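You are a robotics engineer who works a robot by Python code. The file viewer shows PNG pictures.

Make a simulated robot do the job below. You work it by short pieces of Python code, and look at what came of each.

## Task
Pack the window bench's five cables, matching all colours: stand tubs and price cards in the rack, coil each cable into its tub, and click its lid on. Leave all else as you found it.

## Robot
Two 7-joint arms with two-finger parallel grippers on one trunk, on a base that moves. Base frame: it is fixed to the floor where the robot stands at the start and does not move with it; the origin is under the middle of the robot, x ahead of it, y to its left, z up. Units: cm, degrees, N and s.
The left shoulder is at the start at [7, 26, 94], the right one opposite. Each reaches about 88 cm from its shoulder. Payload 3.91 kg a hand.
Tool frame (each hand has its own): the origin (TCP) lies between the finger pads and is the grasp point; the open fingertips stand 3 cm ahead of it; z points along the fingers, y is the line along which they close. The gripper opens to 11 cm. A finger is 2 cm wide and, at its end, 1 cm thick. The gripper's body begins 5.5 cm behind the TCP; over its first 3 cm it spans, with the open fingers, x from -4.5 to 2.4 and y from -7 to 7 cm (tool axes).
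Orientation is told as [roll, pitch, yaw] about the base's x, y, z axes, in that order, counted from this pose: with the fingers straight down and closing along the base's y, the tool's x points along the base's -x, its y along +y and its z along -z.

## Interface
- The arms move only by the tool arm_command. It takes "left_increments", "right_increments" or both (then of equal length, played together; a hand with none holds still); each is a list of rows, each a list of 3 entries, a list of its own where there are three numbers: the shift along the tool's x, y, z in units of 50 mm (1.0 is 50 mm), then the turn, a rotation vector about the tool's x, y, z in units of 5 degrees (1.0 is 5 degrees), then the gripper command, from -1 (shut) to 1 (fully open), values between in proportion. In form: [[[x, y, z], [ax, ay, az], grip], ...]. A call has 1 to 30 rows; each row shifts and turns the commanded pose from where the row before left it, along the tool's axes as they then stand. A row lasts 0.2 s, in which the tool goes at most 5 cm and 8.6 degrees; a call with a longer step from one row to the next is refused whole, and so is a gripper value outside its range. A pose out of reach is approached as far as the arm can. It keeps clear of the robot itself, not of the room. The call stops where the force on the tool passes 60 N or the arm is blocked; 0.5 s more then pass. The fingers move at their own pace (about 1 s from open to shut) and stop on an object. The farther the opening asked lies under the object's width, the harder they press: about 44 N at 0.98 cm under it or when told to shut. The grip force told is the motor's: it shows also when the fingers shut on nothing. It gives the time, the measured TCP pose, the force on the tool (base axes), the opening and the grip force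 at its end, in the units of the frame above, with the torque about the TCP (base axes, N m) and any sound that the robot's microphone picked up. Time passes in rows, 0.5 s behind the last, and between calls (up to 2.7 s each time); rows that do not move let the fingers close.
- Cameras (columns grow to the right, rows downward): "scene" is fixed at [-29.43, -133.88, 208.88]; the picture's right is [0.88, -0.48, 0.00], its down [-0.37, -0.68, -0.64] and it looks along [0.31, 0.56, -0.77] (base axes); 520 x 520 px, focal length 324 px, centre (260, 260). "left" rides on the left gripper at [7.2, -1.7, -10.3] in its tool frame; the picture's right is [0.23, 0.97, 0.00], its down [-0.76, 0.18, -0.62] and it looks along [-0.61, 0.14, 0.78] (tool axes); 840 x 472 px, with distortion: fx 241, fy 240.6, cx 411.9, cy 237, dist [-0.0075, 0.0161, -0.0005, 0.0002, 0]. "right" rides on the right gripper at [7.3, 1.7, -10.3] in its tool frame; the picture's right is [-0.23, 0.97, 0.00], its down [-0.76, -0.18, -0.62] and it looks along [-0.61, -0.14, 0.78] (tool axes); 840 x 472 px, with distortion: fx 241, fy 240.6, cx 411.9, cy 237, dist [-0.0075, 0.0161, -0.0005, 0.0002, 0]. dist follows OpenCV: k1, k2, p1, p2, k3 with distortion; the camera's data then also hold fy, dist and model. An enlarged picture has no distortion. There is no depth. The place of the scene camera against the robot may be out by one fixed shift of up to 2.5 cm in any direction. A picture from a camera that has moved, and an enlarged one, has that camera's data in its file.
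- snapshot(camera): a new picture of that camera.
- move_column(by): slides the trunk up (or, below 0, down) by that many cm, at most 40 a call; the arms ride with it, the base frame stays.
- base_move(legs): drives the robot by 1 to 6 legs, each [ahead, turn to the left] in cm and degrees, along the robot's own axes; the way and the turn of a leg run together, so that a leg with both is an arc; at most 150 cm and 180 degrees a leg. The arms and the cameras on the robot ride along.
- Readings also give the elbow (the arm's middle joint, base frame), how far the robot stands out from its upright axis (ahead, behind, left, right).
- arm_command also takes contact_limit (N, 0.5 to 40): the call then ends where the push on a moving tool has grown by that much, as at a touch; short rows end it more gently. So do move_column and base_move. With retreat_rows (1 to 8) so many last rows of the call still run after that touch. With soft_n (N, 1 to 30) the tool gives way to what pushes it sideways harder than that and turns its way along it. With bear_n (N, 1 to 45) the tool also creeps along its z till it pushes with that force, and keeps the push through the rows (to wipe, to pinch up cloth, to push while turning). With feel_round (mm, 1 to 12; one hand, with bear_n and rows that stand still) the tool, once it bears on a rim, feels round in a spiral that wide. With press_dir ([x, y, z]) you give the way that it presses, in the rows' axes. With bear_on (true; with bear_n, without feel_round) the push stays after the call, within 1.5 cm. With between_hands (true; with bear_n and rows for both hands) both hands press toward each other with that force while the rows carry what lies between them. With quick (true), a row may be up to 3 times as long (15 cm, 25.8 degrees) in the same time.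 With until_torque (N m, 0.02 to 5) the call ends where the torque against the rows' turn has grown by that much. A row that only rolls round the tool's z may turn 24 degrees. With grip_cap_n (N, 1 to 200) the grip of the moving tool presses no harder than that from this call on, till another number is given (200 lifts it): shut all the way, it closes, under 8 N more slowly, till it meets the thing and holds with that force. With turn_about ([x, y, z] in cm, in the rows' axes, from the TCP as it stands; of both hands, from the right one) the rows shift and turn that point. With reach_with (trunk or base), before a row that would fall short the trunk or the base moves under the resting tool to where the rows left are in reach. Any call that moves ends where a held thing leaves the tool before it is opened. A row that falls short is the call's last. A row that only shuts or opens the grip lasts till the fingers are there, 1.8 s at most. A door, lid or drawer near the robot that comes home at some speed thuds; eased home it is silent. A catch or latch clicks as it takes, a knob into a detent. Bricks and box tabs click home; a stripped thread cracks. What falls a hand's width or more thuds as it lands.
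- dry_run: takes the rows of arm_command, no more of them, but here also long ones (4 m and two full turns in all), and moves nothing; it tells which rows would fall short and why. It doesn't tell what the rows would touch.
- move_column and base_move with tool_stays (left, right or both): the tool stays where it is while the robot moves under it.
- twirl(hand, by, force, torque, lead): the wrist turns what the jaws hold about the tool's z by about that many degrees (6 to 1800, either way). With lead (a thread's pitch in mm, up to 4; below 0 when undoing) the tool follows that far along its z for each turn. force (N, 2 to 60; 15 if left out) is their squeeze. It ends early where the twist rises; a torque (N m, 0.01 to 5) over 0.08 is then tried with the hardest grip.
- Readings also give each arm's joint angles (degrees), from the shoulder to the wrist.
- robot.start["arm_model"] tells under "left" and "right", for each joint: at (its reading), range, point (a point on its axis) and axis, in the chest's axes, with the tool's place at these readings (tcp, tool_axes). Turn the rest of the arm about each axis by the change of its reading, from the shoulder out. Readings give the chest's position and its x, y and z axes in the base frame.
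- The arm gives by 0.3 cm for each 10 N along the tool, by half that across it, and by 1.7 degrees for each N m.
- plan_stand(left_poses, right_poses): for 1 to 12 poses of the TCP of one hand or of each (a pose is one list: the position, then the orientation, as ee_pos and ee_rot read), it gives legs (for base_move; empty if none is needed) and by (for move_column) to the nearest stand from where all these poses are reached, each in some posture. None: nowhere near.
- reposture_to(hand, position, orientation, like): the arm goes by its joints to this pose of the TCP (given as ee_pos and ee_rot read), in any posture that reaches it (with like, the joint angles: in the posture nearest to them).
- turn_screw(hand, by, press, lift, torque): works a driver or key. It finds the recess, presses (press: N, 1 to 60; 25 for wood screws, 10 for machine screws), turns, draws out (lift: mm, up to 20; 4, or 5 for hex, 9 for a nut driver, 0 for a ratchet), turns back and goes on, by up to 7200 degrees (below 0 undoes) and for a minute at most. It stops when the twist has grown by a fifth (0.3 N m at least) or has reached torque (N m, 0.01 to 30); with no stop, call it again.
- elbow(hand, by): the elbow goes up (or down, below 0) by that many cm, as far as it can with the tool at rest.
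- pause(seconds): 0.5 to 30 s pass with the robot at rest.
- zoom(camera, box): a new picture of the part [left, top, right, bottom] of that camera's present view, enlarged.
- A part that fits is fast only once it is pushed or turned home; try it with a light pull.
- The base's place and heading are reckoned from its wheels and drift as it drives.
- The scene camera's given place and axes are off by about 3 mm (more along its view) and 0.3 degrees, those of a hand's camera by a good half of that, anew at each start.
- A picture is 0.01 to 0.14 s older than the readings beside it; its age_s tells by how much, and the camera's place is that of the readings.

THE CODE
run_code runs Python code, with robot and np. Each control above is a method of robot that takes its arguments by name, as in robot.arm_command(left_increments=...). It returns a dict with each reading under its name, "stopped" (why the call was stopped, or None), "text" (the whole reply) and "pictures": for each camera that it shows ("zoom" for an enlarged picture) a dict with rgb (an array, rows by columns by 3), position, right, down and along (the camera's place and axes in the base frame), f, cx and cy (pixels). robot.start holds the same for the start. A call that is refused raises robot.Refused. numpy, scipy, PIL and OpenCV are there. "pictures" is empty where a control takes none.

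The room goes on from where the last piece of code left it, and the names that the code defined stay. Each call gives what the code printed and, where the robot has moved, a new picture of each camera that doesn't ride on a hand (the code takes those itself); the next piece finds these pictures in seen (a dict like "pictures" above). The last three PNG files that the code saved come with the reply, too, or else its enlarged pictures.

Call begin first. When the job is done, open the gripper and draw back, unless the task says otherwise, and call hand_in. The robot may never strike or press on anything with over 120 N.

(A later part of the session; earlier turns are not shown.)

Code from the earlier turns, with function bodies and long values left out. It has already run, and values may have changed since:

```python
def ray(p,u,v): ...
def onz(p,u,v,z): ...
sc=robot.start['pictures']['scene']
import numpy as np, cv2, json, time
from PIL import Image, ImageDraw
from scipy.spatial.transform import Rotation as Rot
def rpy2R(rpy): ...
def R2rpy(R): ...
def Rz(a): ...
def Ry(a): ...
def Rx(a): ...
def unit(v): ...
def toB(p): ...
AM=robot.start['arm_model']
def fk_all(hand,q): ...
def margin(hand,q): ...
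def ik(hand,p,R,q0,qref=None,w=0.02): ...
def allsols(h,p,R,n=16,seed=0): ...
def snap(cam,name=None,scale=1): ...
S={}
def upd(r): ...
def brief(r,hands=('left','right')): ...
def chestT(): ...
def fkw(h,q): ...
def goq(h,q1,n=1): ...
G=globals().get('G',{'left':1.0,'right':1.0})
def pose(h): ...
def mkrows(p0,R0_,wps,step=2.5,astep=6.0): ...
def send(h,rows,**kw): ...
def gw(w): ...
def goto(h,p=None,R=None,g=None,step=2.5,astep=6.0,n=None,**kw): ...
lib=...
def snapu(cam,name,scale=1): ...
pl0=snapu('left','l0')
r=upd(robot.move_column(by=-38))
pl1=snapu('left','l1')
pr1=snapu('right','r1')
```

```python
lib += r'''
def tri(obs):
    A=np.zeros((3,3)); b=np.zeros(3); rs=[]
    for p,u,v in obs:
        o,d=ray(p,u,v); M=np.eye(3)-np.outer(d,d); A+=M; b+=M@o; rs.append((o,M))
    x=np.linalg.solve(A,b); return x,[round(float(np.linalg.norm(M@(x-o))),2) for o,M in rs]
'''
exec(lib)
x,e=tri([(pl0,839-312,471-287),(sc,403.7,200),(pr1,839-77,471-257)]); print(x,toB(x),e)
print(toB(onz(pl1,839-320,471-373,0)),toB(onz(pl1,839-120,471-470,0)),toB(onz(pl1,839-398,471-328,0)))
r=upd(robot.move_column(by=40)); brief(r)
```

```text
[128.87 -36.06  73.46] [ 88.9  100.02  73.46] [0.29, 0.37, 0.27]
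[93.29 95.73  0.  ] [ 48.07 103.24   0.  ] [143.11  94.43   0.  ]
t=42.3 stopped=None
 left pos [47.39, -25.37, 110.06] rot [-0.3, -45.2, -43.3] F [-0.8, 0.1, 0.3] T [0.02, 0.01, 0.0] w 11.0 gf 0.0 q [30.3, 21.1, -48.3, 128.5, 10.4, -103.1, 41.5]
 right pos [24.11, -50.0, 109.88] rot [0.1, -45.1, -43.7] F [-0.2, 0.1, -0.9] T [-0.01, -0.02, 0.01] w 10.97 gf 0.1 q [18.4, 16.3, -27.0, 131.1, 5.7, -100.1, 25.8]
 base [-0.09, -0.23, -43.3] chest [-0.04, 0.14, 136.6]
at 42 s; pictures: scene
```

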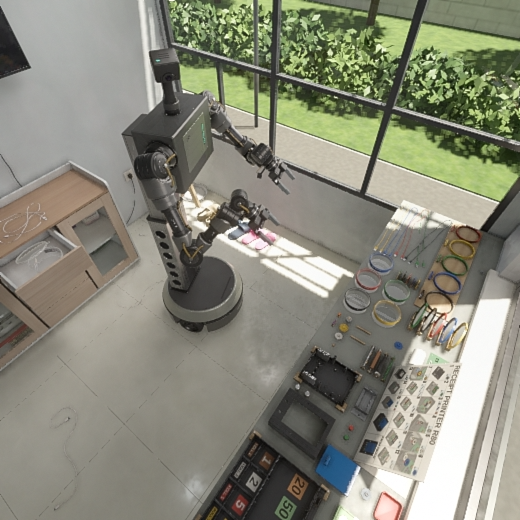

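```python
r=upd(robot.elbow(hand='left',by=-4)); print(r['text'])
r=upd(robot.base_move(legs=[[0,21.3],[52,0]])); brief(r); print(r['stands out'], toB(list(r['robot x, y, heading'][:2])+[0]))
```

```text
t: 43.2
left_ee_pos: [47.28, -25.43, 110.1]
left_ee_rot: [-0.4, -45.1, -43.4]
left_ft_force: [-1.0, 0.3, 0.0]
left_torque: [0.02, -0.01, 0.01]
left_gripper_width: 11.0
left_finger_force: 0.0
left_joint angles: [22.2, 11.6, -31.4, 128.6, -10.8, -103.1, 43.8]
left_elbow: [39.38, 7.18, 102.89]
right_ee_pos: [24.09, -50.04, 109.92]
right_ee_rot: [0.2, -45.1, -43.8]
right_ft_force: [-0.3, 0.0, -0.3]
right_torque: [-0.02, 0.02, 0.02]
right_gripper_width: 10.97
right_finger_force: 0.2
right_joint angles: [18.4, 16.2, -27.0, 131.1, 5.7, -100.2, 25.8]
right_elbow: [-8.81, -40.27, 102.38]
trunk travel left (down, up): [-87.5, 6.5]
robot x, y, heading: [-0.09, -0.23, -43.3]
stands out: [54.8, 28.4, 39.3, 42.5]
chest position: [-0.07, 0.09, 136.61]
chest axes: [[0.7266, -0.6871, -0.0001], [0.6871, 0.7266, 0.0005], [-0.0003, -0.0004, 1.0]]
t=47.5 stopped=None
 left pos [101.96, -27.72, 110.25] rot [-0.2, -45.4, -22.9] F [-0.1, -0.1, 0.5] T [-0.02, -0.01, 0.01] w 11.0 gf 0.1 q [22.3, 11.8, -31.6, 128.6, -10.6, -103.2, 43.9]
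 right pos [89.05, -59.15, 110.2] rot [0.2, -45.3, -23.2] F [0.0, 0.2, -0.3] T [0.01, -0.04, 0.03] w 10.97 gf 0.1 q [18.4, 16.2, -27.0, 131.1, 5.6, -100.2, 25.9]
 base [48.94, -20.92, -23.0] chest [48.79, -20.52, 136.6]
[54.6, 28.4, 39.4, 42.4] [40.26 34.82  0.  ]
at 48 s; pictures: scene
```

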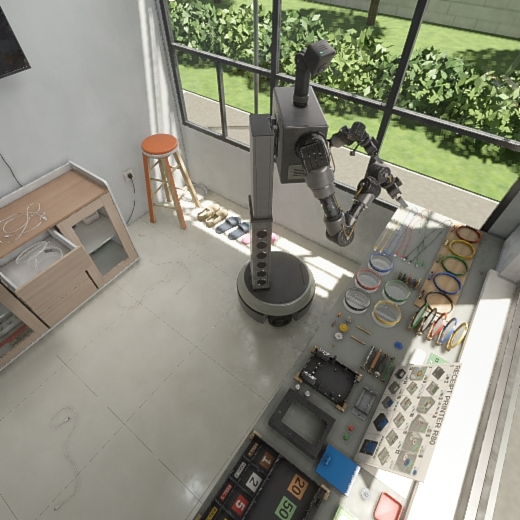

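```python
t0=time.time()
for zz in (-64,-54,-44,-36):
    print('zz',zz,' y=',list(range(-20,61,10)))
    for x in (20,28,36,44,52,60,66,72):
        row=''
        for y in range(-20,61,10):
            q,ep,er,pts=ik('left',np.array([x,y,zz],float),rpy2R([0,0,0]),[30,10,0,60,0,-90,0])
            row+='%4s'%(int(margin('left',q).min()) if ep<0.2 and er<0.5 else '.')
        print(x,row)
print(time.time()-t0)
```

```text
zz -64  y= [-20, -10, 0, 10, 20, 30, 40, 50, 60]
20    .  16  29  35  40  35  23  24  31
28    .  12  24  32  34  31  27  30  37
36    .   8  20  28  30  30  32  36  43
44    .   0  17  26  31  34  35  38  31
52    .   .   5  21  30  36  39  28   .
60    .   .   .   .   .   .   .   .   .
66    .   .   .   .   .   .   .   .   .
72    .   .   .   .   .   .   .   .   .
zz -54  y= [-20, -10, 0, 10, 20, 30, 40, 50, 60]
20    2  15  13  16  19  19  15  12  14
28    .  13  13  13  15  15  13  12  15
36    .   8  15  13  13  12  12  14  18
44    .   4  13  15  14  14  15  17  25
52    .   0  12  16  18  18  20  28  32
60    .   .   4  18  26  32  36  28   .
66    .   .   .   .  17  19   .   .   .
72    .   .   .   .   .   .   .   .   .
zz -44  y= [-20, -10, 0, 10, 20, 30, 40, 50, 60]
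20    0   .   .   .   1   0   0   .   .
28    .   .   .   .   .   .   .   .   .
36    .   1   .   .   .   .   .   .   0
44    .   4   0   .   .   .   .   0   5
52    .   .   7   2   0   0   2   6  13
60    .   .   7  11   8   8  11  18  28
66    .   .   2  16  22  25  28  24   .
72    .   .   .   .   .   .   .   .   .
zz -36  y= [-20, -10, 0, 10, 20, 30, 40, 50, 60]
20    .   .   .   .   .   .   .   .   .
28    .   .   .   .   .   .   .   .   .
36    .   .   .   .   .   .   .   .   .
44    .   .   .   .   .   .   .   .   .
52    .   0   .   .   .   .   .   .   0
60    .   .   4   0   .   .   .   3  15
66    .   .   5   9   5   5   7  20   .
72    .   .   .  10  21  24  21   .   .
7.522337198257446
at 48 s; pictures: none, as the robot has not moved
```

```python
r=upd(robot.base_move(legs=[[35,-41]])); brief(r); print(r['stands out'], toB(list(r['robot x, y, heading'][:2])+[0]))
pl=snapu('left','l'); pr=snapu('right','r')
```

```text
t=50.4 stopped=None
 left pos [111.54, -83.58, 110.2] rot [-0.2, -45.4, -62.1] F [0.2, 0.2, 0.3] T [0.0, -0.01, 0.03] w 11.0 gf 0.1 q [22.3, 11.8, -31.6, 128.7, -10.6, -103.2, 43.9]
 right pos [81.68, -99.57, 109.96] rot [0.2, -45.3, -62.3] F [-0.2, -0.7, -0.1] T [0.01, 0.0, -0.03] w 10.97 gf 0.2 q [18.4, 16.3, -27.0, 131.0, 5.6, -100.1, 26.0]
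 base [74.81, -44.53, -62.2] chest [74.85, -44.44, 136.51]
[54.8, 28.4, 39.5, 42.4] [72.82 47.72  0.  ]
at 50 s; pictures: scene, l.png, r.png
```

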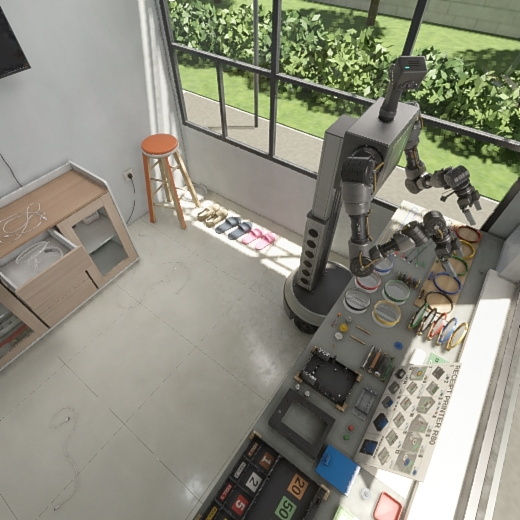

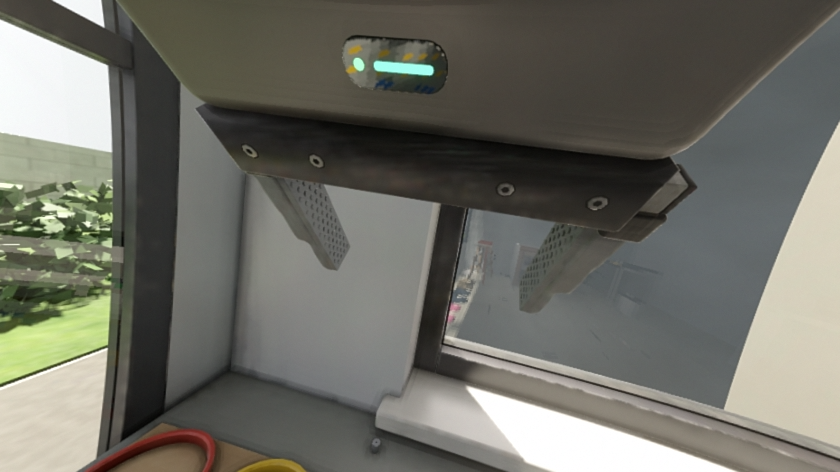

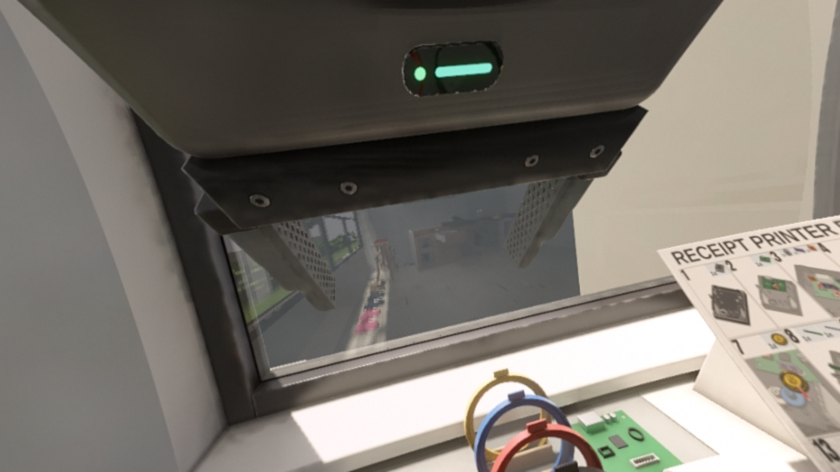

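```python
lib += r'''
TH=-64.0
RB=Rz(-TH)
def toB(p): return RB@np.array(p,float)
def pose(h): return RB@np.array(S[h+'_ee_pos'],float), RB@rpy2R(S[h+'_ee_rot'])
def camB(p):
    q=dict(p)
    for k in ('position','right','down','along'): q[k]=RB@np.array(p[k],float)
    return q
def O(yaw=0,pitch=0,roll=0): return rpy2R([roll,pitch,yaw])
def chestB():
    c,Rc=chestT(); return RB@c, RB@Rc
def ikB(h,p,R,q0=None,chest_z=None,**k):
    c,Rc=chestB(); c=c.copy()
    if chest_z is not None: c[2]=chest_z
    if q0 is None: q0=S[h+'_joint angles']
    q,ep,er,pts=ik(h,Rc.T@(np.array(p,float)-c),Rc.T@R,q0,**k)
    return q,ep,er,pts@Rc.T+c
def st(hands=('left','right')):
    if isinstance(hands,str): hands=[hands]
    for h in hands:
        p,R=pose(h)
        print(h,'B',p,'rpy',R2rpy(R).round(1),'F',toB(S[h+'_ft_force']).round(1),'T',toB(S[h+'_torque']),'w',S[h+'_gripper_width'],'gf',S[h+'_finger_force'],'q',np.round(S[h+'_joint angles']).astype(int),'elb',toB(S[h+'_elbow']).round(0))
    print('t',S['t'],'chest',chestB()[0],'stopped',S['stopped'],{k:v for k,v in S.items() if 'sound' in k or 'heard' in k})
def upd(r):
    for k in [k for k in S if 'sound' in k or 'heard' in k]: del S[k]
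    for k,v in r.items():
        if k not in ('pictures','text'): S[k]=v
    S['text']=r.get('text')
    for l in r.get('text','').split('\n'):
        if any(w in l.lower() for w in ('sound','click','thud','heard','crack')): print('   >>',l)
    return r
def shot(cam,name=None,scale=1):
    p=camB(robot.snapshot(camera=cam)['pictures'][cam])
    if name: show(p,name,scale)
    return p
def show(p,name,scale=1,flip=True):
    a=p['rgb']
    if flip: a=a[::-1,::-1]
    im=Image.fromarray(a.copy())
    if scale!=1: im=im.resize((int(im.width*scale),int(im.height*scale)),Image.LANCZOS)
    im.save(name+'.png')
def proj(p,P):
    P=np.atleast_2d(np.array(P,float)); d=P-p['position']
    x=d@p['right']; y=d@p['down']; z=d@p['along']
    zz=np.where(z>0.05,z,np.nan); x=x/zz; y=y/zz
    if p.get('dist') is not None:
        k1,k2,p1,p2,k3=p['dist']; r2=x*x+y*y; f=1+k1*r2+k2*r2*r2+k3*r2**3
        x,y=x*f+2*p1*x*y+p2*(r2+2*x*x), y*f+p1*(r2+2*y*y)+2*p2*x*y
    return np.c_[p['f']*x+p['cx'], p.get('fy',p['f'])*y+p['cy']]
def zoomat(cam,P,half,ref=None):
    """enlarged picture round the bench point P, half-size in px"""
    if ref is None: ref=shot(cam)
    u,v=proj(ref,P)[0]; H,W=ref['rgb'].shape[:2]
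    u=np.clip(u,half,W-half); v=np.clip(v,half,H-half)
    return camB(robot.zoom(camera=cam,box=[int(u-half),int(v-half),int(u+half),int(v+half)])['pictures']['zoom'])
def ortho(p,xr,yr,z,ppc=20,name=None,grid=5,marks=None):
    """top view: up = +X, left = +Y"""
    H=int((xr[1]-xr[0])*ppc); W=int((yr[1]-yr[0])*ppc)
    X=xr[1]-(np.arange(H)+.5)/ppc; Y=yr[1]-(np.arange(W)+.5)/ppc
    XX,YY=np.meshgrid(X,Y,indexing='ij')
    uv=np.nan_to_num(proj(p,np.c_[XX.ravel(),YY.ravel(),np.full(XX.size,z)]),nan=-99).astype(np.float32)
    im=cv2.remap(p['rgb'],uv[:,0].reshape(H,W)-PIX,uv[:,1].reshape(H,W)-PIX,cv2.INTER_CUBIC)
    if name:
        I=Image.fromarray(im); d=ImageDraw.Draw(I,'RGBA')
        if grid:
            for x in np.arange(np.ceil(xr[0]/grid)*grid,xr[1],grid):
                r=(xr[1]-x)*ppc; d.line([(0,r),(W,r)],fill=(0,255,255,60)); d.text((2,r-11),'%g'%x,fill=(255,0,255,255))
            for y in np.arange(np.ceil(yr[0]/grid)*grid,yr[1],grid):
                c=(yr[1]-y)*ppc; d.line([(c,0),(c,H)],fill=(0,255,255,60)); d.text((c+2,2),'%g'%y,fill=(255,0,255,255))
        for m in marks or []:
            m=np.atleast_2d(m)
            for x,y in m[:,:2]:
                c=(yr[1]-y)*ppc; r=(xr[1]-x)*ppc; d.ellipse([c-1,r-1,c+1,r+1],fill=(255,0,255,255))
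        I.save(name+'.png')
    return im
PIX=0.0
def column_to(z,**k):
    by=z-S['chest position'][2]
    if abs(by)>0.3: return upd(robot.move_column(by=float(by),**k))
'''
exec(lib)
column_to(142)
for h,p in (('left',[112,74,95]),('right',[112,28,95])):
    print(ikB(h,p,O(0,0))[:3])
    goto(h,p,O(0,0))
st()
pl=shot('left','l'); pr=shot('right','r')
```

```text
(array([   2.47,    8.96,  -15.64,  112.94,   22.76, -114.63,   -7.37]), np.float64(0.00200165425978059), np.float64(0.00766907946798681))
  goto left stopped: None err [ 6.3  -5.5  11.09] 24.2
(array([   1.92,    9.53,  -22.86,  114.96,   23.25, -114.79,    3.49]), np.float64(0.0020722048599330673), np.float64(0.007851637641604098))
  goto right stopped: None err [6.48 0.99 9.95] 22.0
left B [118.34  68.51 106.09] rpy [  0.  -24.3   0.9] F [-0.5  0.1 -0.7] T [-0.02  0.01  0.02] w 11.0 gf 0.0 q [   8    6  -18  126    2 -109   16] elb [ 87.  77. 106.]
right B [118.48  28.99 104.95] rpy [  0.3 -22.    0.8] F [0.2 0.4 0.1] T [ 0.03 -0.01 -0.01] w 10.97 gf 0.1 q [   8   11  -23  126   13 -109   14] elb [ 89.  16. 105.]
t 54.9 chest [ 72.79  47.87 142.01] stopped None {}
at 55 s; pictures: scene, l.png, r.png
```

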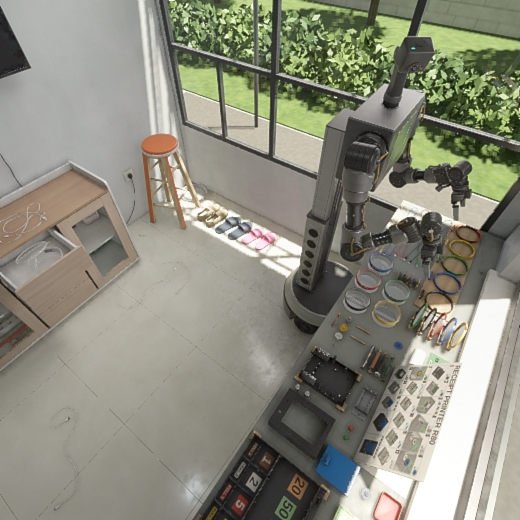

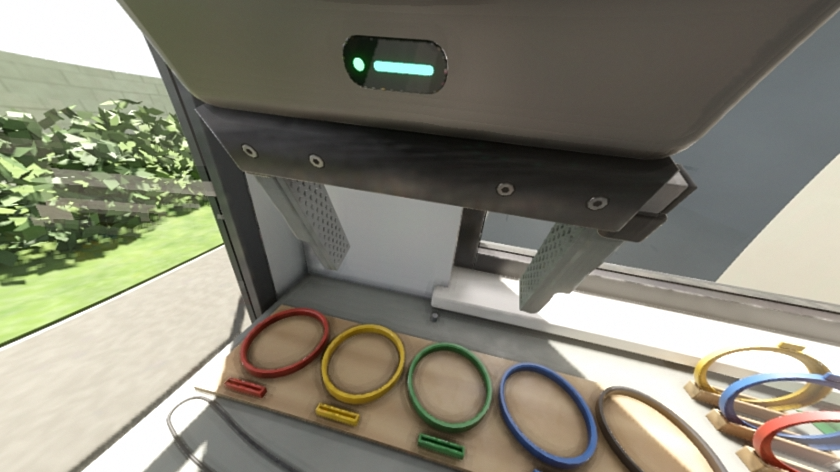

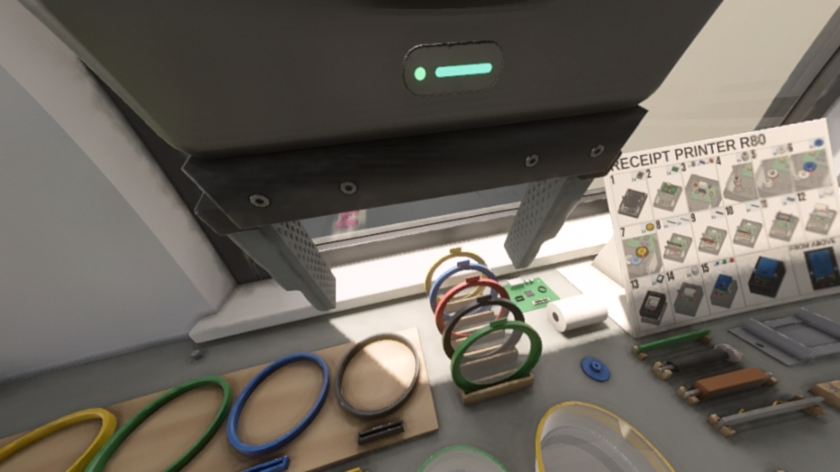

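```python
print(S['text'])
p0,Rc=pose('right')
rows=mkrows(p0,Rc,[([112,28,92],O(0,-15),1),([112,28,90],O(0,0),1)])
print(robot.dry_run(right_increments=rows)['text'])
```

```text
t: 54.9
left_ee_pos: [113.45, -76.33, 106.09]
left_ee_rot: [0.0, -24.3, -63.1]
left_ft_force: [-0.1, 0.5, -0.7]
left_torque: [0.0, 0.02, 0.02]
left_gripper_width: 11.0
left_finger_force: 0.0
left_joint angles: [8.2, 5.9, -18.4, 126.1, 2.1, -108.9, 16.3]
left_elbow: [107.78, -44.6, 105.51]
right_ee_pos: [77.99, -93.78, 104.95]
right_ee_rot: [0.3, -22.0, -63.2]
right_ft_force: [0.4, 0.0, 0.1]
right_torque: [0.0, -0.03, -0.01]
right_gripper_width: 10.97
right_finger_force: 0.1
right_joint angles: [7.9, 11.0, -23.2, 126.3, 12.7, -109.4, 14.3]
right_elbow: [53.31, -72.69, 105.28]
right hand out of reach, approached as far as the arm can: row 6 (row 6: the arm would meet the robot's body; short by 2.1 cm and 4.0 degrees)
right joints allow a turn about the tool's z of: [160.0, 0.0]
trunk travel left (down, up): [-93.1, 0.9]
robot x, y, heading: [74.81, -44.53, -62.2]
stands out: [48.6, 28.4, 35.4, 38.8]
chest position: [74.94, -44.44, 142.01]
chest axes: [[0.4684, -0.8835, -0.0003], [0.8835, 0.4684, -0.0001], [0.0002, -0.0002, 1.0]]
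every row is in reach
at 55 s; pictures: scene
```

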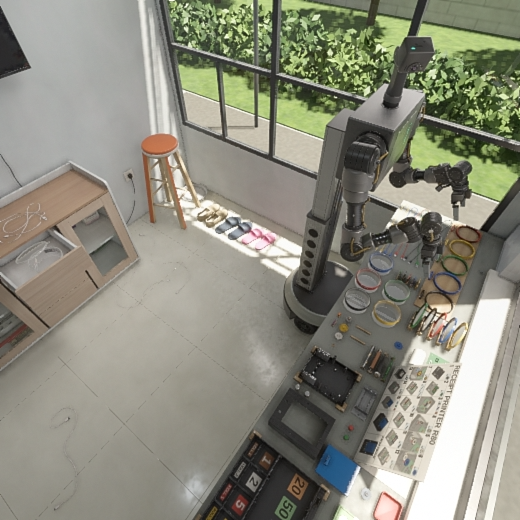

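```python
lib += r'''
for _h in ('left','right'): AM[_h]['range'][5]=[-108.0,115.0]
class Short(Exception): pass
def dry(h,rows):
    t=robot.dry_run(**{h+'_increments':rows})['text']
    return ('every row is in reach' in t), t
def path(h,wps,step=2.5,astep=6.0,check=True,quiet=False,**kw):
    p0,Rc=pose(h); full=[]; R=Rc; p=p0; g=G[h]
    for wp in wps:
        wp=list(wp)+[None]*(4-len(wp))
        if wp[0] is not None: p=np.array(wp[0],float)
        if wp[1] is not None: R=wp[1]
        if wp[2] is not None: g=wp[2]
        full.append((p,R,g,wp[3]))
    rows=mkrows(p0,Rc,full,step,astep)
    if check:
        rr=rows if len(rows)<=30 else mkrows(p0,Rc,[f[:3] for f in full],1e3,170)[:30]
        ok,t=dry(h,rr)
        if not ok: raise Short(h+': '+t)
    r=send(h,rows,**kw)
    p1,R1=pose(h); ep=np.linalg.norm(p1-p); er=np.degrees(np.linalg.norm(Rot.from_matrix(R1.T@R).as_rotvec()))
    if not quiet and (r['stopped'] or ep>0.3 or er>1.5): print('  path',h,'stopped:',r['stopped'],'err',(p1-p).round(2),round(er,1))
    if 'out of reach' in r['text']:
        raise Short([l for l in r['text'].split('\n') if 'out of reach' in l][0])
    return r
def go(h,p=None,R=None,g=None,n=None,**kw): return path(h,[(p,R,g,n)],**kw)
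'''
exec(lib)
path('right',[([112,28,94],O(0,-15)),([108,28,90],O(0,0))])
path('left',[([112,72,94],O(0,-15)),([108,72,90],O(0,0))])
st()
pl=shot('left','l',1.5); pr=shot('right','r',1.5)
```

```text
Traceback (most recent call last):
  File "code22", line 30, in <module>
    path('right',[([112,28,94],O(0,-15)),([108,28,90],O(0,0))])
    ~~~~^^^^^^^^^^^^^^^^^^^^^^^^^^^^^^^^^^^^^^^^^^^^^^^^^^^^^^^
Short: right: right hand would fall short: row 9 (row 9: the arm would meet the robot's body; short by 0.4 cm and 1.0 degrees; another posture of the arm reaches the last pose; with reach_with the robot looks for a place from which the rows are in reach)
at 55 s; pictures: scene
```

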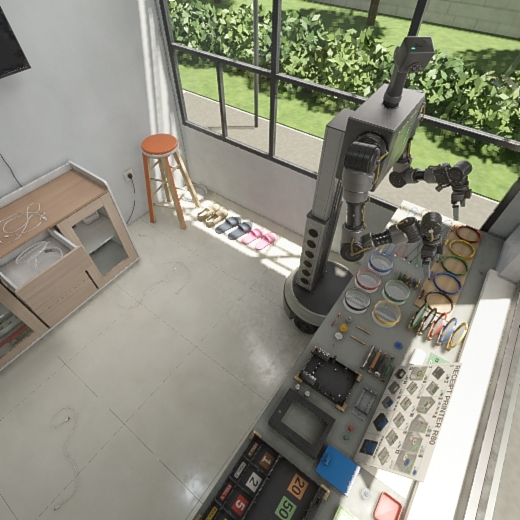

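```python
column_to(142.8)
t0=time.time()
def reach(h,wps):
    p0,Rc=pose(h); rows=mkrows(p0,Rc,[(np.array(p,float),R,1) for p,R in wps],1e3,170)
    return dry(h,rows)
for P in ([100,28],[112,28],[130,36]):
    print(P)
    for yaw in (0,45,90,135,170,-45,-90,-135):
        s=''
        for z in (76,82,88,92,96,100):
            ok,t=reach('right',[([115,28,88],O(0,-15)),([115,28,84],O(yaw)),(P+[z],O(yaw))])
            s+=' %s'%(z if ok else '..')
        print('  ',yaw,s)
print(time.time()-t0)
```

```text
[100, 28]
   0  76 82 88 92 .. ..
   45  76 82 88 .. .. ..
   90  76 82 88 92 96 ..
   135  76 82 88 92 96 ..
   170  76 82 88 92 96 ..
   -45  76 82 88 92 96 ..
   -90  76 82 88 92 96 ..
   -135  .. 82 88 92 96 ..
[112, 28]
   0  76 82 88 .. .. ..
   45  76 82 88 92 .. ..
   90  76 82 88 92 96 ..
   135  76 82 88 92 96 ..
   170  76 82 88 92 96 ..
   -45  76 82 88 92 96 ..
   -90  .. 82 88 92 96 ..
   -135  .. 82 88 92 96 ..
[130, 36]
   0  .. 82 88 92 96 ..
   45  .. 82 88 92 96 100
   90  .. 82 88 92 96 100
   135  .. 82 88 92 96 100
   170  .. 82 88 92 96 100
   -45  .. 82 88 92 96 100
   -90  .. .. 88 92 96 100
   -135  .. .. 88 92 96 100
23.094693660736084
at 56 s; pictures: scene
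```

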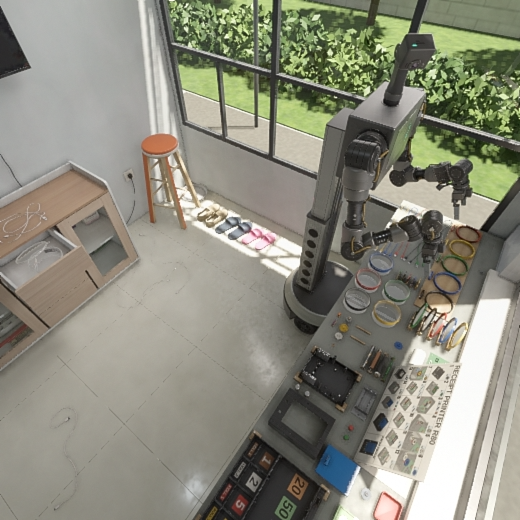

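```python
path('right',[([112,28,94],O(0,-15)),([98,28,90],O(0,0))])
path('left',[([112,72,94],O(0,-15)),([98,72,90],O(0,0))])
st()
pl=shot('left','l',1.5); pr=shot('right','r',1.5)
pics={'l_a':pl,'r_a':pr}
```

```text
path right stopped: None err [-0.27  0.15 -0.08] 0.2
left B [97.93 72.02 90.22] rpy [0.3 0.1 0.3] F [-1.1  0.7 -0.1] T [-0.01 -0.04  0.02] w 11.0 gf 0.1 q [ -22    6  -12  123    6 -100    5] elb [ 68.  77. 106.]
right B [97.75 28.16 89.92] rpy [ 0.1  0.  -0.1] F [-0.  -0.1  0.2] T [-0.01  0.03 -0.02] w 10.97 gf 0.0 q [-21  14 -26 124  16 -99  15] elb [ 70.  14. 107.]
t 61.4 chest [ 72.76  47.7  142.93] stopped None {}
at 61 s; pictures: scene, l.png, r.png
```

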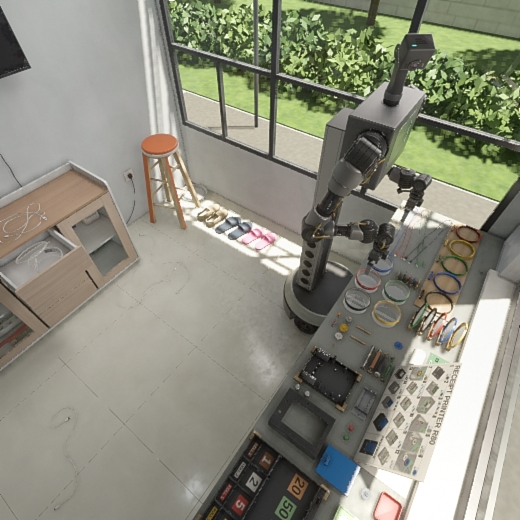

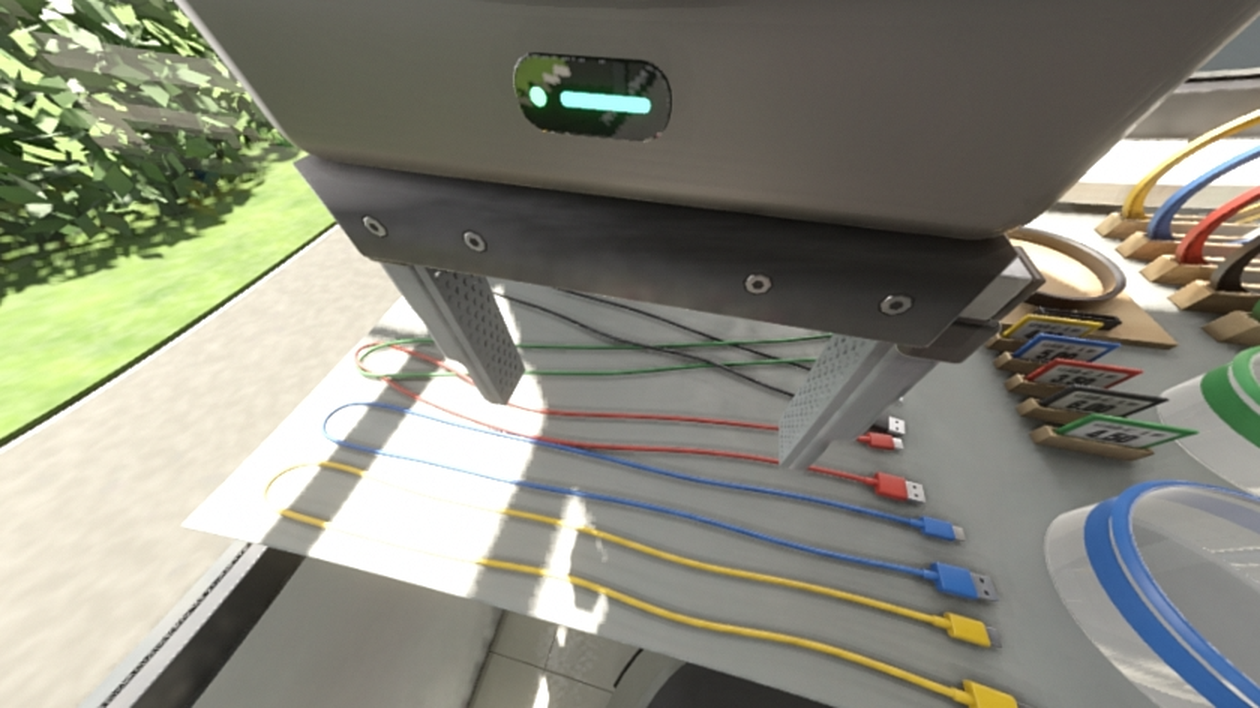

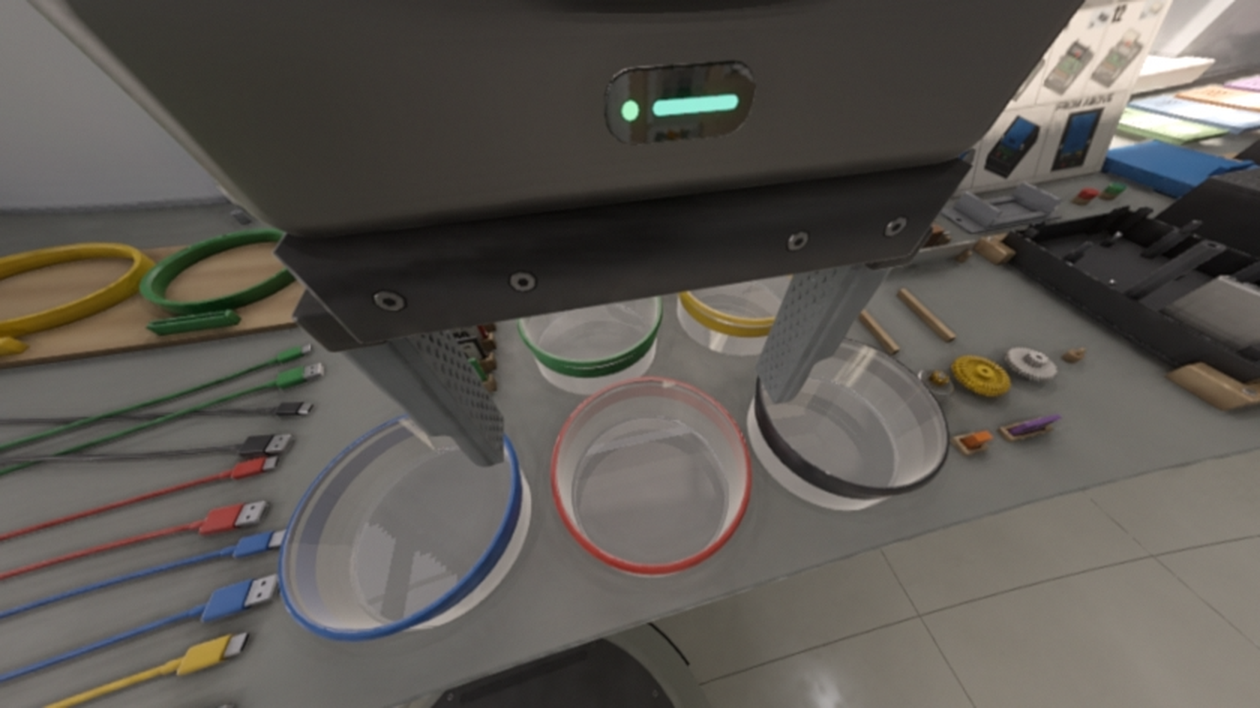

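```python
go('left',[110,72,89]); pics['l_b']=shot('left')
go('left',[126,78,91]); pics['l_c']=shot('left','lc',1.5)
go('right',[110,22,89.5]); pics['r_b']=shot('right','rb',1.5)
go('right',[110,40,89]); pics['r_c']=shot('right')
go('right',[126,46,91]); pics['r_d']=shot('right','rd',1.5)
st()
```

```text
Traceback (most recent call last):
  File "code25", line 6, in <module>
    go('right',[126,46,91]); pics['r_d']=shot('right','rd',1.5)
    ~~^^^^^^^^^^^^^^^^^^^^^
Short: right: right hand would fall short: row 5, 6, 7 (row 5: the arm would meet the robot's body; short by 2.4 cm and 0.0 degrees; another posture of the arm reaches the last pose; with reach_with the robot looks for a place from which the rows are in reach)
at 70 s; pictures: scene, lc.png, rb.png
```

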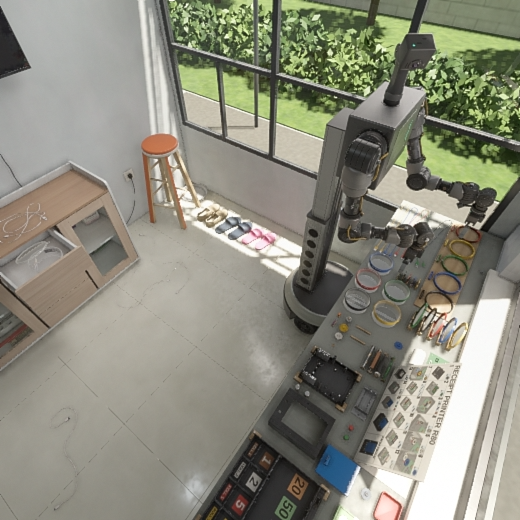

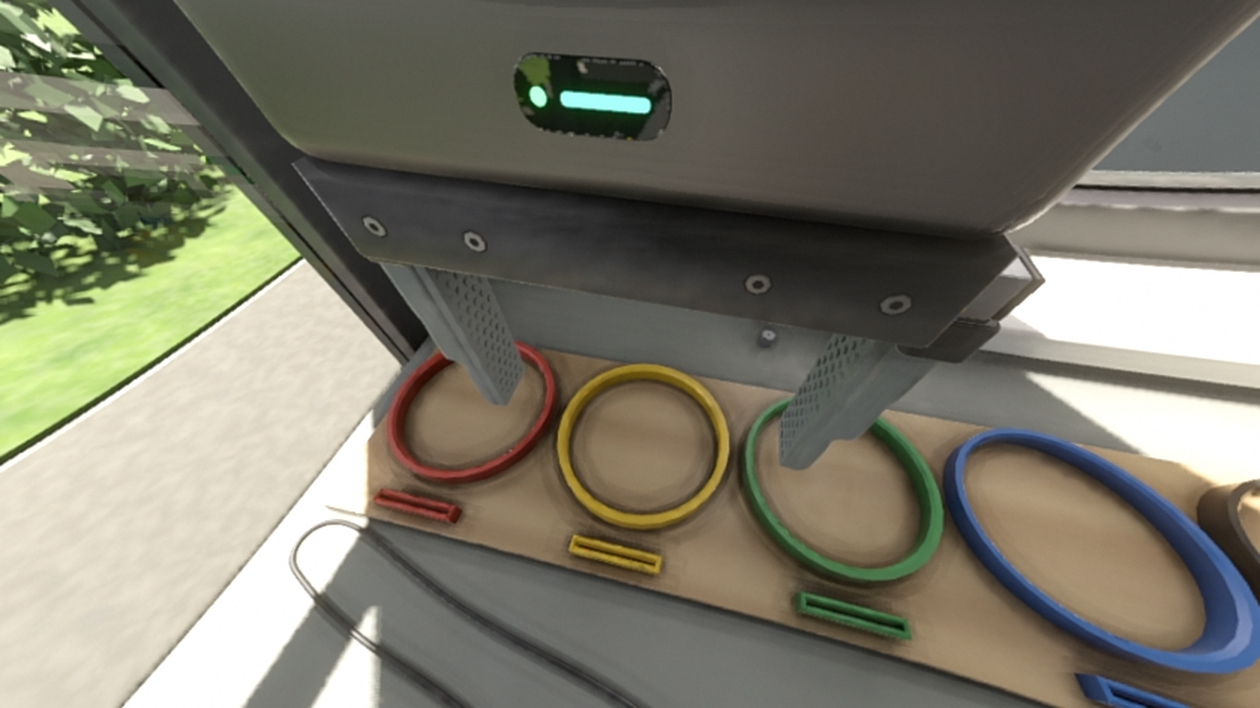

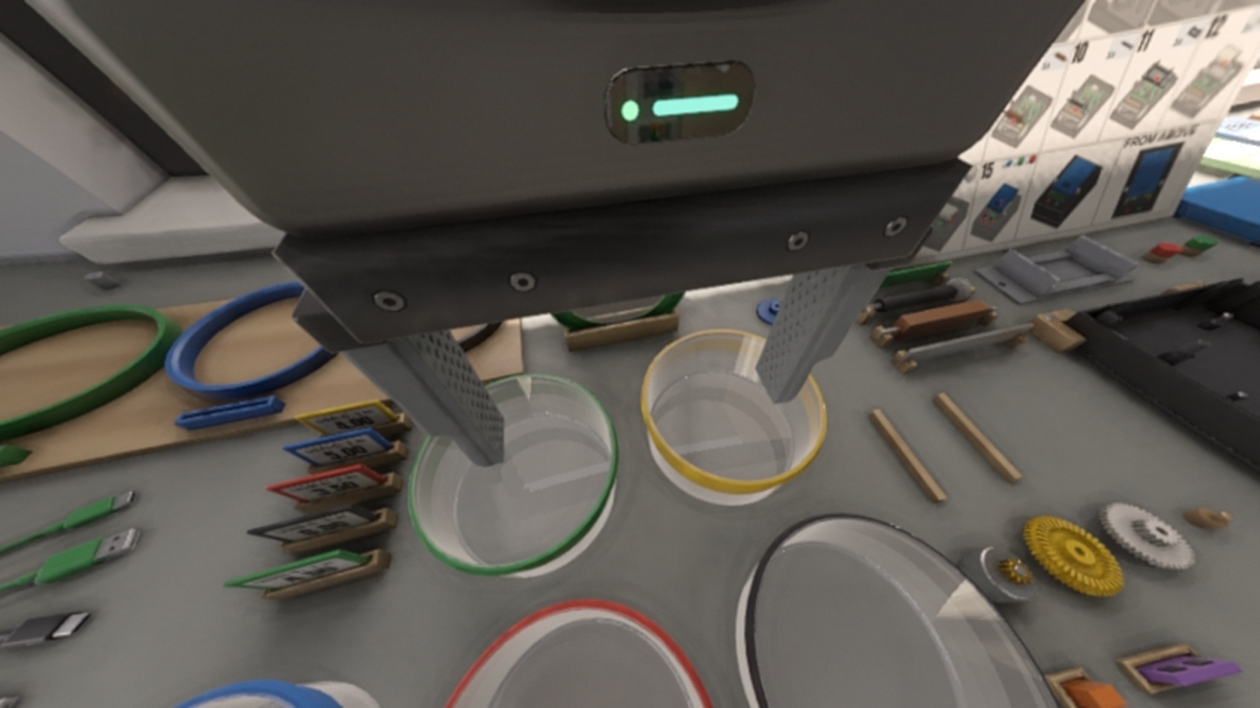

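```python
go('right',[122,38,91]); pics['r_d']=shot('right','rd',1.5)
st()
ortho(pics['l_c'],(116,142),(56,102),75.0,25,'o1',grid=2)
ortho(pics['r_d'],(106,142),(10,64),75.0,22,'o2',grid=2)
```

```text
left B [126.09  77.94  91.  ] rpy [0.2 0.2 0.4] F [-0.9  0.3 -0.4] T [0.04 0.   0.  ] w 11.0 gf 0.1 q [ 21   1   4  77  -5 -98   0] elb [ 95.  75. 109.]
right B [122.03  38.18  91.11] rpy [ 0.1  0.  -0.1] F [ 0.5 -0.  -0.2] T [-0.01 -0.   -0.01] w 10.97 gf 0.1 q [  15   -7  -13   84  -17 -101   33] elb [ 93.  27. 108.]
t 71.2 chest [ 72.78  47.83 142.91] stopped None {}
at 71 s; pictures: scene, rd.png, o1.png, o2.png
```

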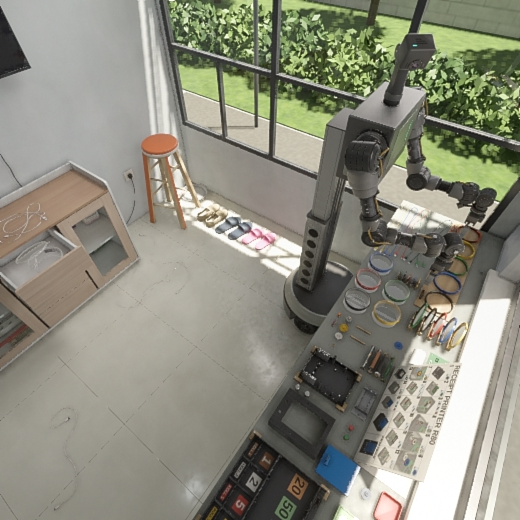

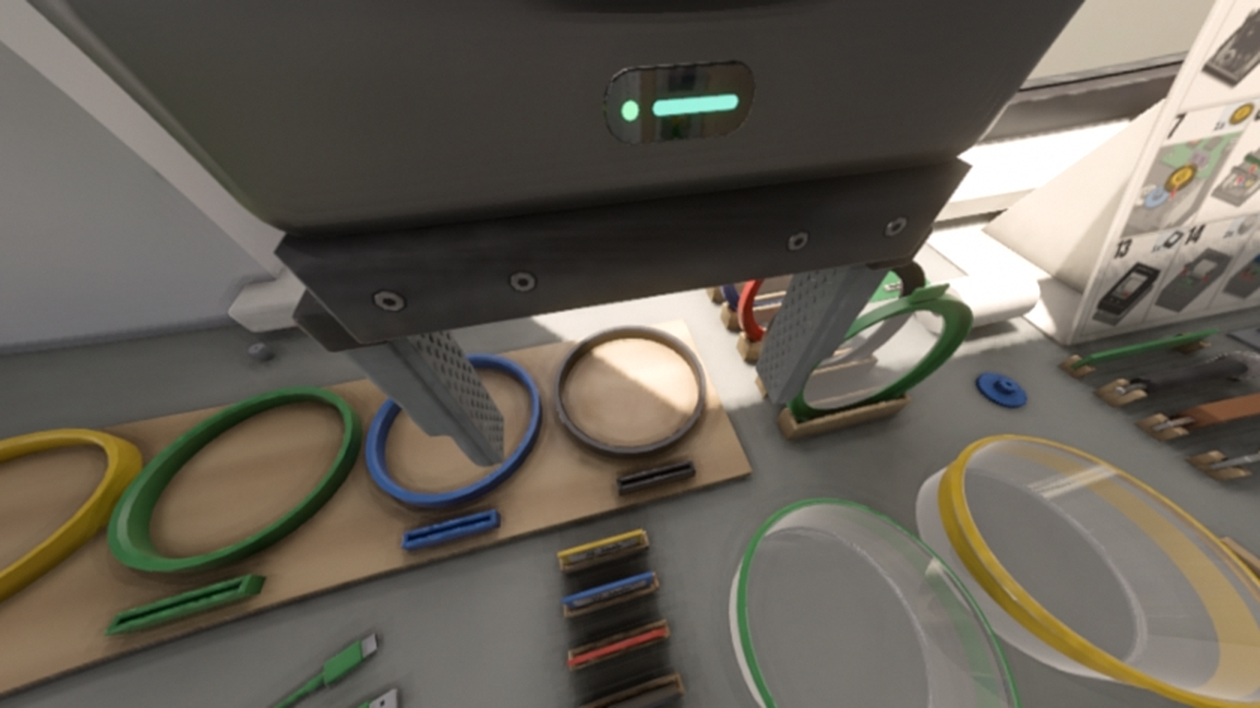

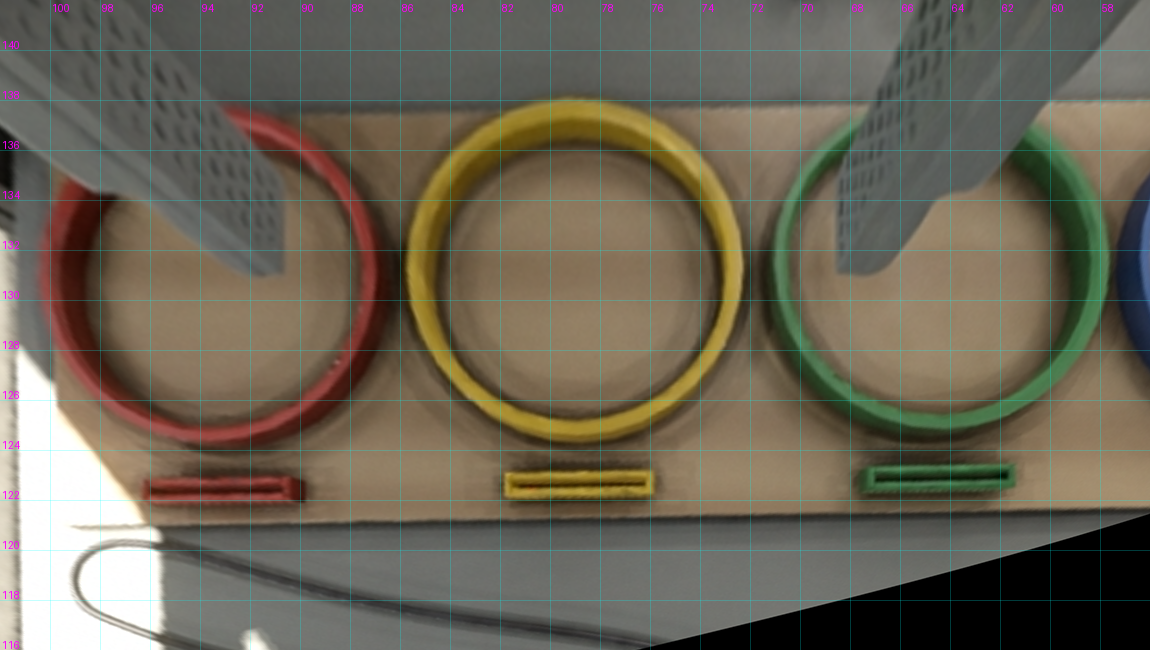

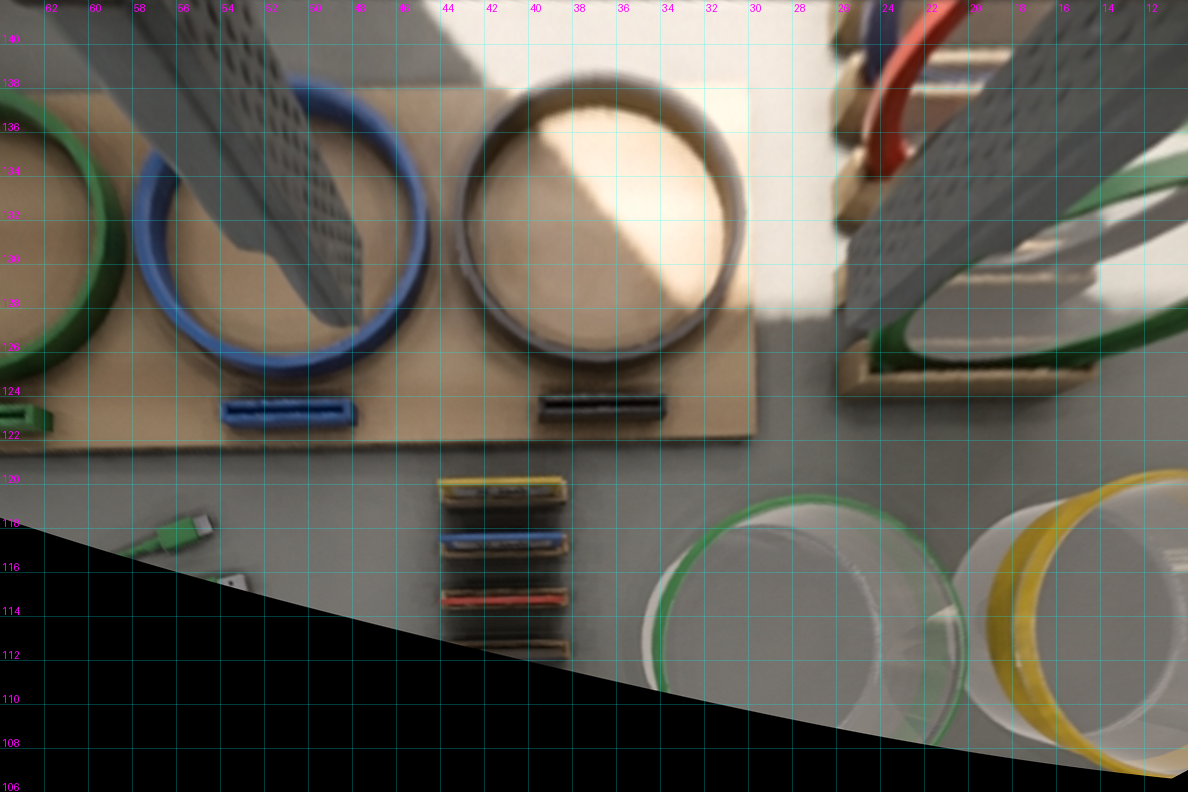

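```python
oldRB=RB.copy()
lib=lib.replace("TH=-64.0\nRB","TH=-63.1\nRB")
exec(lib)
for k,p in pics.items():
    for kk in ('position','right','down','along'): p[kk]=RB@oldRB.T@p[kk]
print(RB@oldRB.T@np.array([131,79,0]), RB@oldRB.T@np.array([131.7,37,0]))
go('right',[132,35,91],O(0),g=-1,n=6)
go('left',[132,77,91],O(0),g=-1,n=6)
column_to(134)
st()
for h,y in (('right',35),('left',77)):
    go(h,[132,y,79.5],O(0))
    r=go(h,[132,y,76.0],O(0),step=0.15,contact_limit=3); st(h)
    go(h,[132,y,84],O(0))
print(r['text'])
```

```text
[132.22  76.93   0.  ] [132.26  34.93   0.  ]
left B [131.95  76.88  82.37] rpy [ 0.1  0.  -0.6] F [-0.6  0.2  0. ] T [ 0.01 -0.   -0.03] w 0.0 gf 33.0 q [ 29   2   4  65  -4 -94  -2] elb [101.  74. 102.]
right B [132.01  35.04  82.22] rpy [-0.2 -0.2 -0. ] F [-0.4  0.  -0.3] T [-0.01  0.   -0.04] w 0.01 gf 23.9 q [ 31  -6 -10  60 -18 -92  31] elb [103.  26. 103.]
t 76.0 chest [ 73.59  46.56 134.04] stopped None {}
  path right stopped: stopped in row 14 (right hand): the force on the tool changed by as much as was asked; the commanded pose now lies on the row's line, as far along as the tool got err [-0.05  0.08  1.78] 0.1
right B [131.95  35.08  77.78] rpy [-0.1  0.  -0. ] F [ 0.7 -0.6  0.5] T [-0.   -0.02  0.02] w 0.01 gf 24.0 q [ 32  -6 -13  50 -15 -82  30] elb [104.  26. 104.]
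t 80.2 chest [ 73.5   46.72 133.94] stopped stopped in row 14 (right hand): the force on the tool changed by as much as was asked; the commanded pose now lies on the row's line, as far along as the tool got {}
  path left stopped: stopped in row 15 (left hand): the force on the tool changed by as much as was asked; the commanded pose now lies on the row's line, as far along as the tool got err [-0.09 -0.11  1.84] 0.1
left B [131.91  76.89  77.84] rpy [ 0.   0.1 -0.1] F [-0.8  0.5  0.6] T [-0.02 -0.01  0.  ] w 0.0 gf 33.2 q [ 30   2   3  54  -4 -84  -2] elb [102.  75. 103.]
t 85.5 chest [ 73.6   46.77 134.11] stopped stopped in row 15 (left hand): the force on the tool changed by as much as was asked; the commanded pose now lies on the row's line, as far along as the tool got {}
t: 85.5
left_ee_pos: [128.25, -82.85, 77.84]
left_ee_rot: [0.0, 0.1, -63.2]
left_ft_force: [0.1, 0.9, 0.6]
left_torque: [-0.02, 0.01, 0.0]
left_gripper_width: 0.0
left_finger_force: 33.2
left_joint angles: [30.0, 2.3, 3.3, 54.3, -3.5, -84.5, -1.5]
left_elbow: [112.95, -56.79, 102.69]
right_ee_pos: [90.83, -102.12, 83.87]
right_ee_rot: [-0.2, 0.0, -63.1]
right_ft_force: [-0.2, -0.4, 0.3]
right_torque: [0.01, 0.01, 0.01]
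right_gripper_width: 0.01
right_finger_force: 24.5
right_joint angles: [30.6, -6.9, -8.8, 63.5, -17.7, -95.1, 29.7]
right_elbow: [69.63, -79.74, 103.41]
left joints allow a turn about the tool's z of: [310.0, -320.0]
trunk travel left (down, up): [-85.1, 8.9]
robot x, y, heading: [74.81, -44.53, -62.2]
stands out: [63.7, 28.4, 35.0, 32.3]
chest position: [75.01, -44.47, 134.11]
chest axes: [[0.4684, -0.8835, 0.0], [0.8835, 0.4684, -0.0001], [0.0001, 0.0, 1.0]]
stopped in row 15 (left hand): the force on the tool changed by as much as was asked; the commanded pose now lies on the row's line, as far along as the tool got
at 86 s; pictures: scene
```

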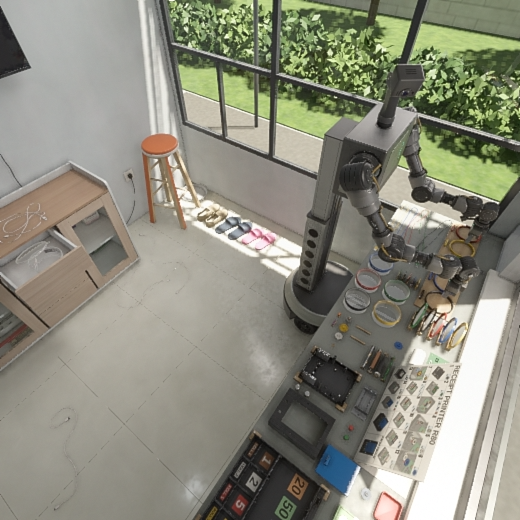

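```python
go('left',[128,77,84],O(0),g=1,n=6)
pl=shot('left'); pics['l_e']=pl
z=zoomat('left',[124,77,75.8],70,pl); show(z,'z1'); print(z['rgb'].shape, z['f'])
go('right',[128,38,86],O(0),g=1,n=6)
column_to(142.8)
go('right',[130,38,94],O(-90))
pr=shot('right','r',1.5); pics['r_e']=pr
st()
```

```text
(475, 840, 3) 819.2
left B [128.    77.3   92.65] rpy [-0.2 -0.3  0.3] F [-0.5  0.8  0.8] T [-0.01  0.06  0.01] w 11.02 gf 0.0 q [  22    1    5   79   -3 -101   -3] elb [ 97.  74. 109.]
right B [129.97  37.93  94.01] rpy [ -0.1   0.3 -90.1] F [-0.8  0.7 -0.2] T [ 0.   -0.01  0.  ] w 11.0 gf 0.1 q [  28   -8  -22   70   23 -100   92] elb [101.  28. 111.]
t 94.8 chest [ 73.57  46.71 142.79] stopped None {}
at 95 s; pictures: scene, z1.png, r.png
```

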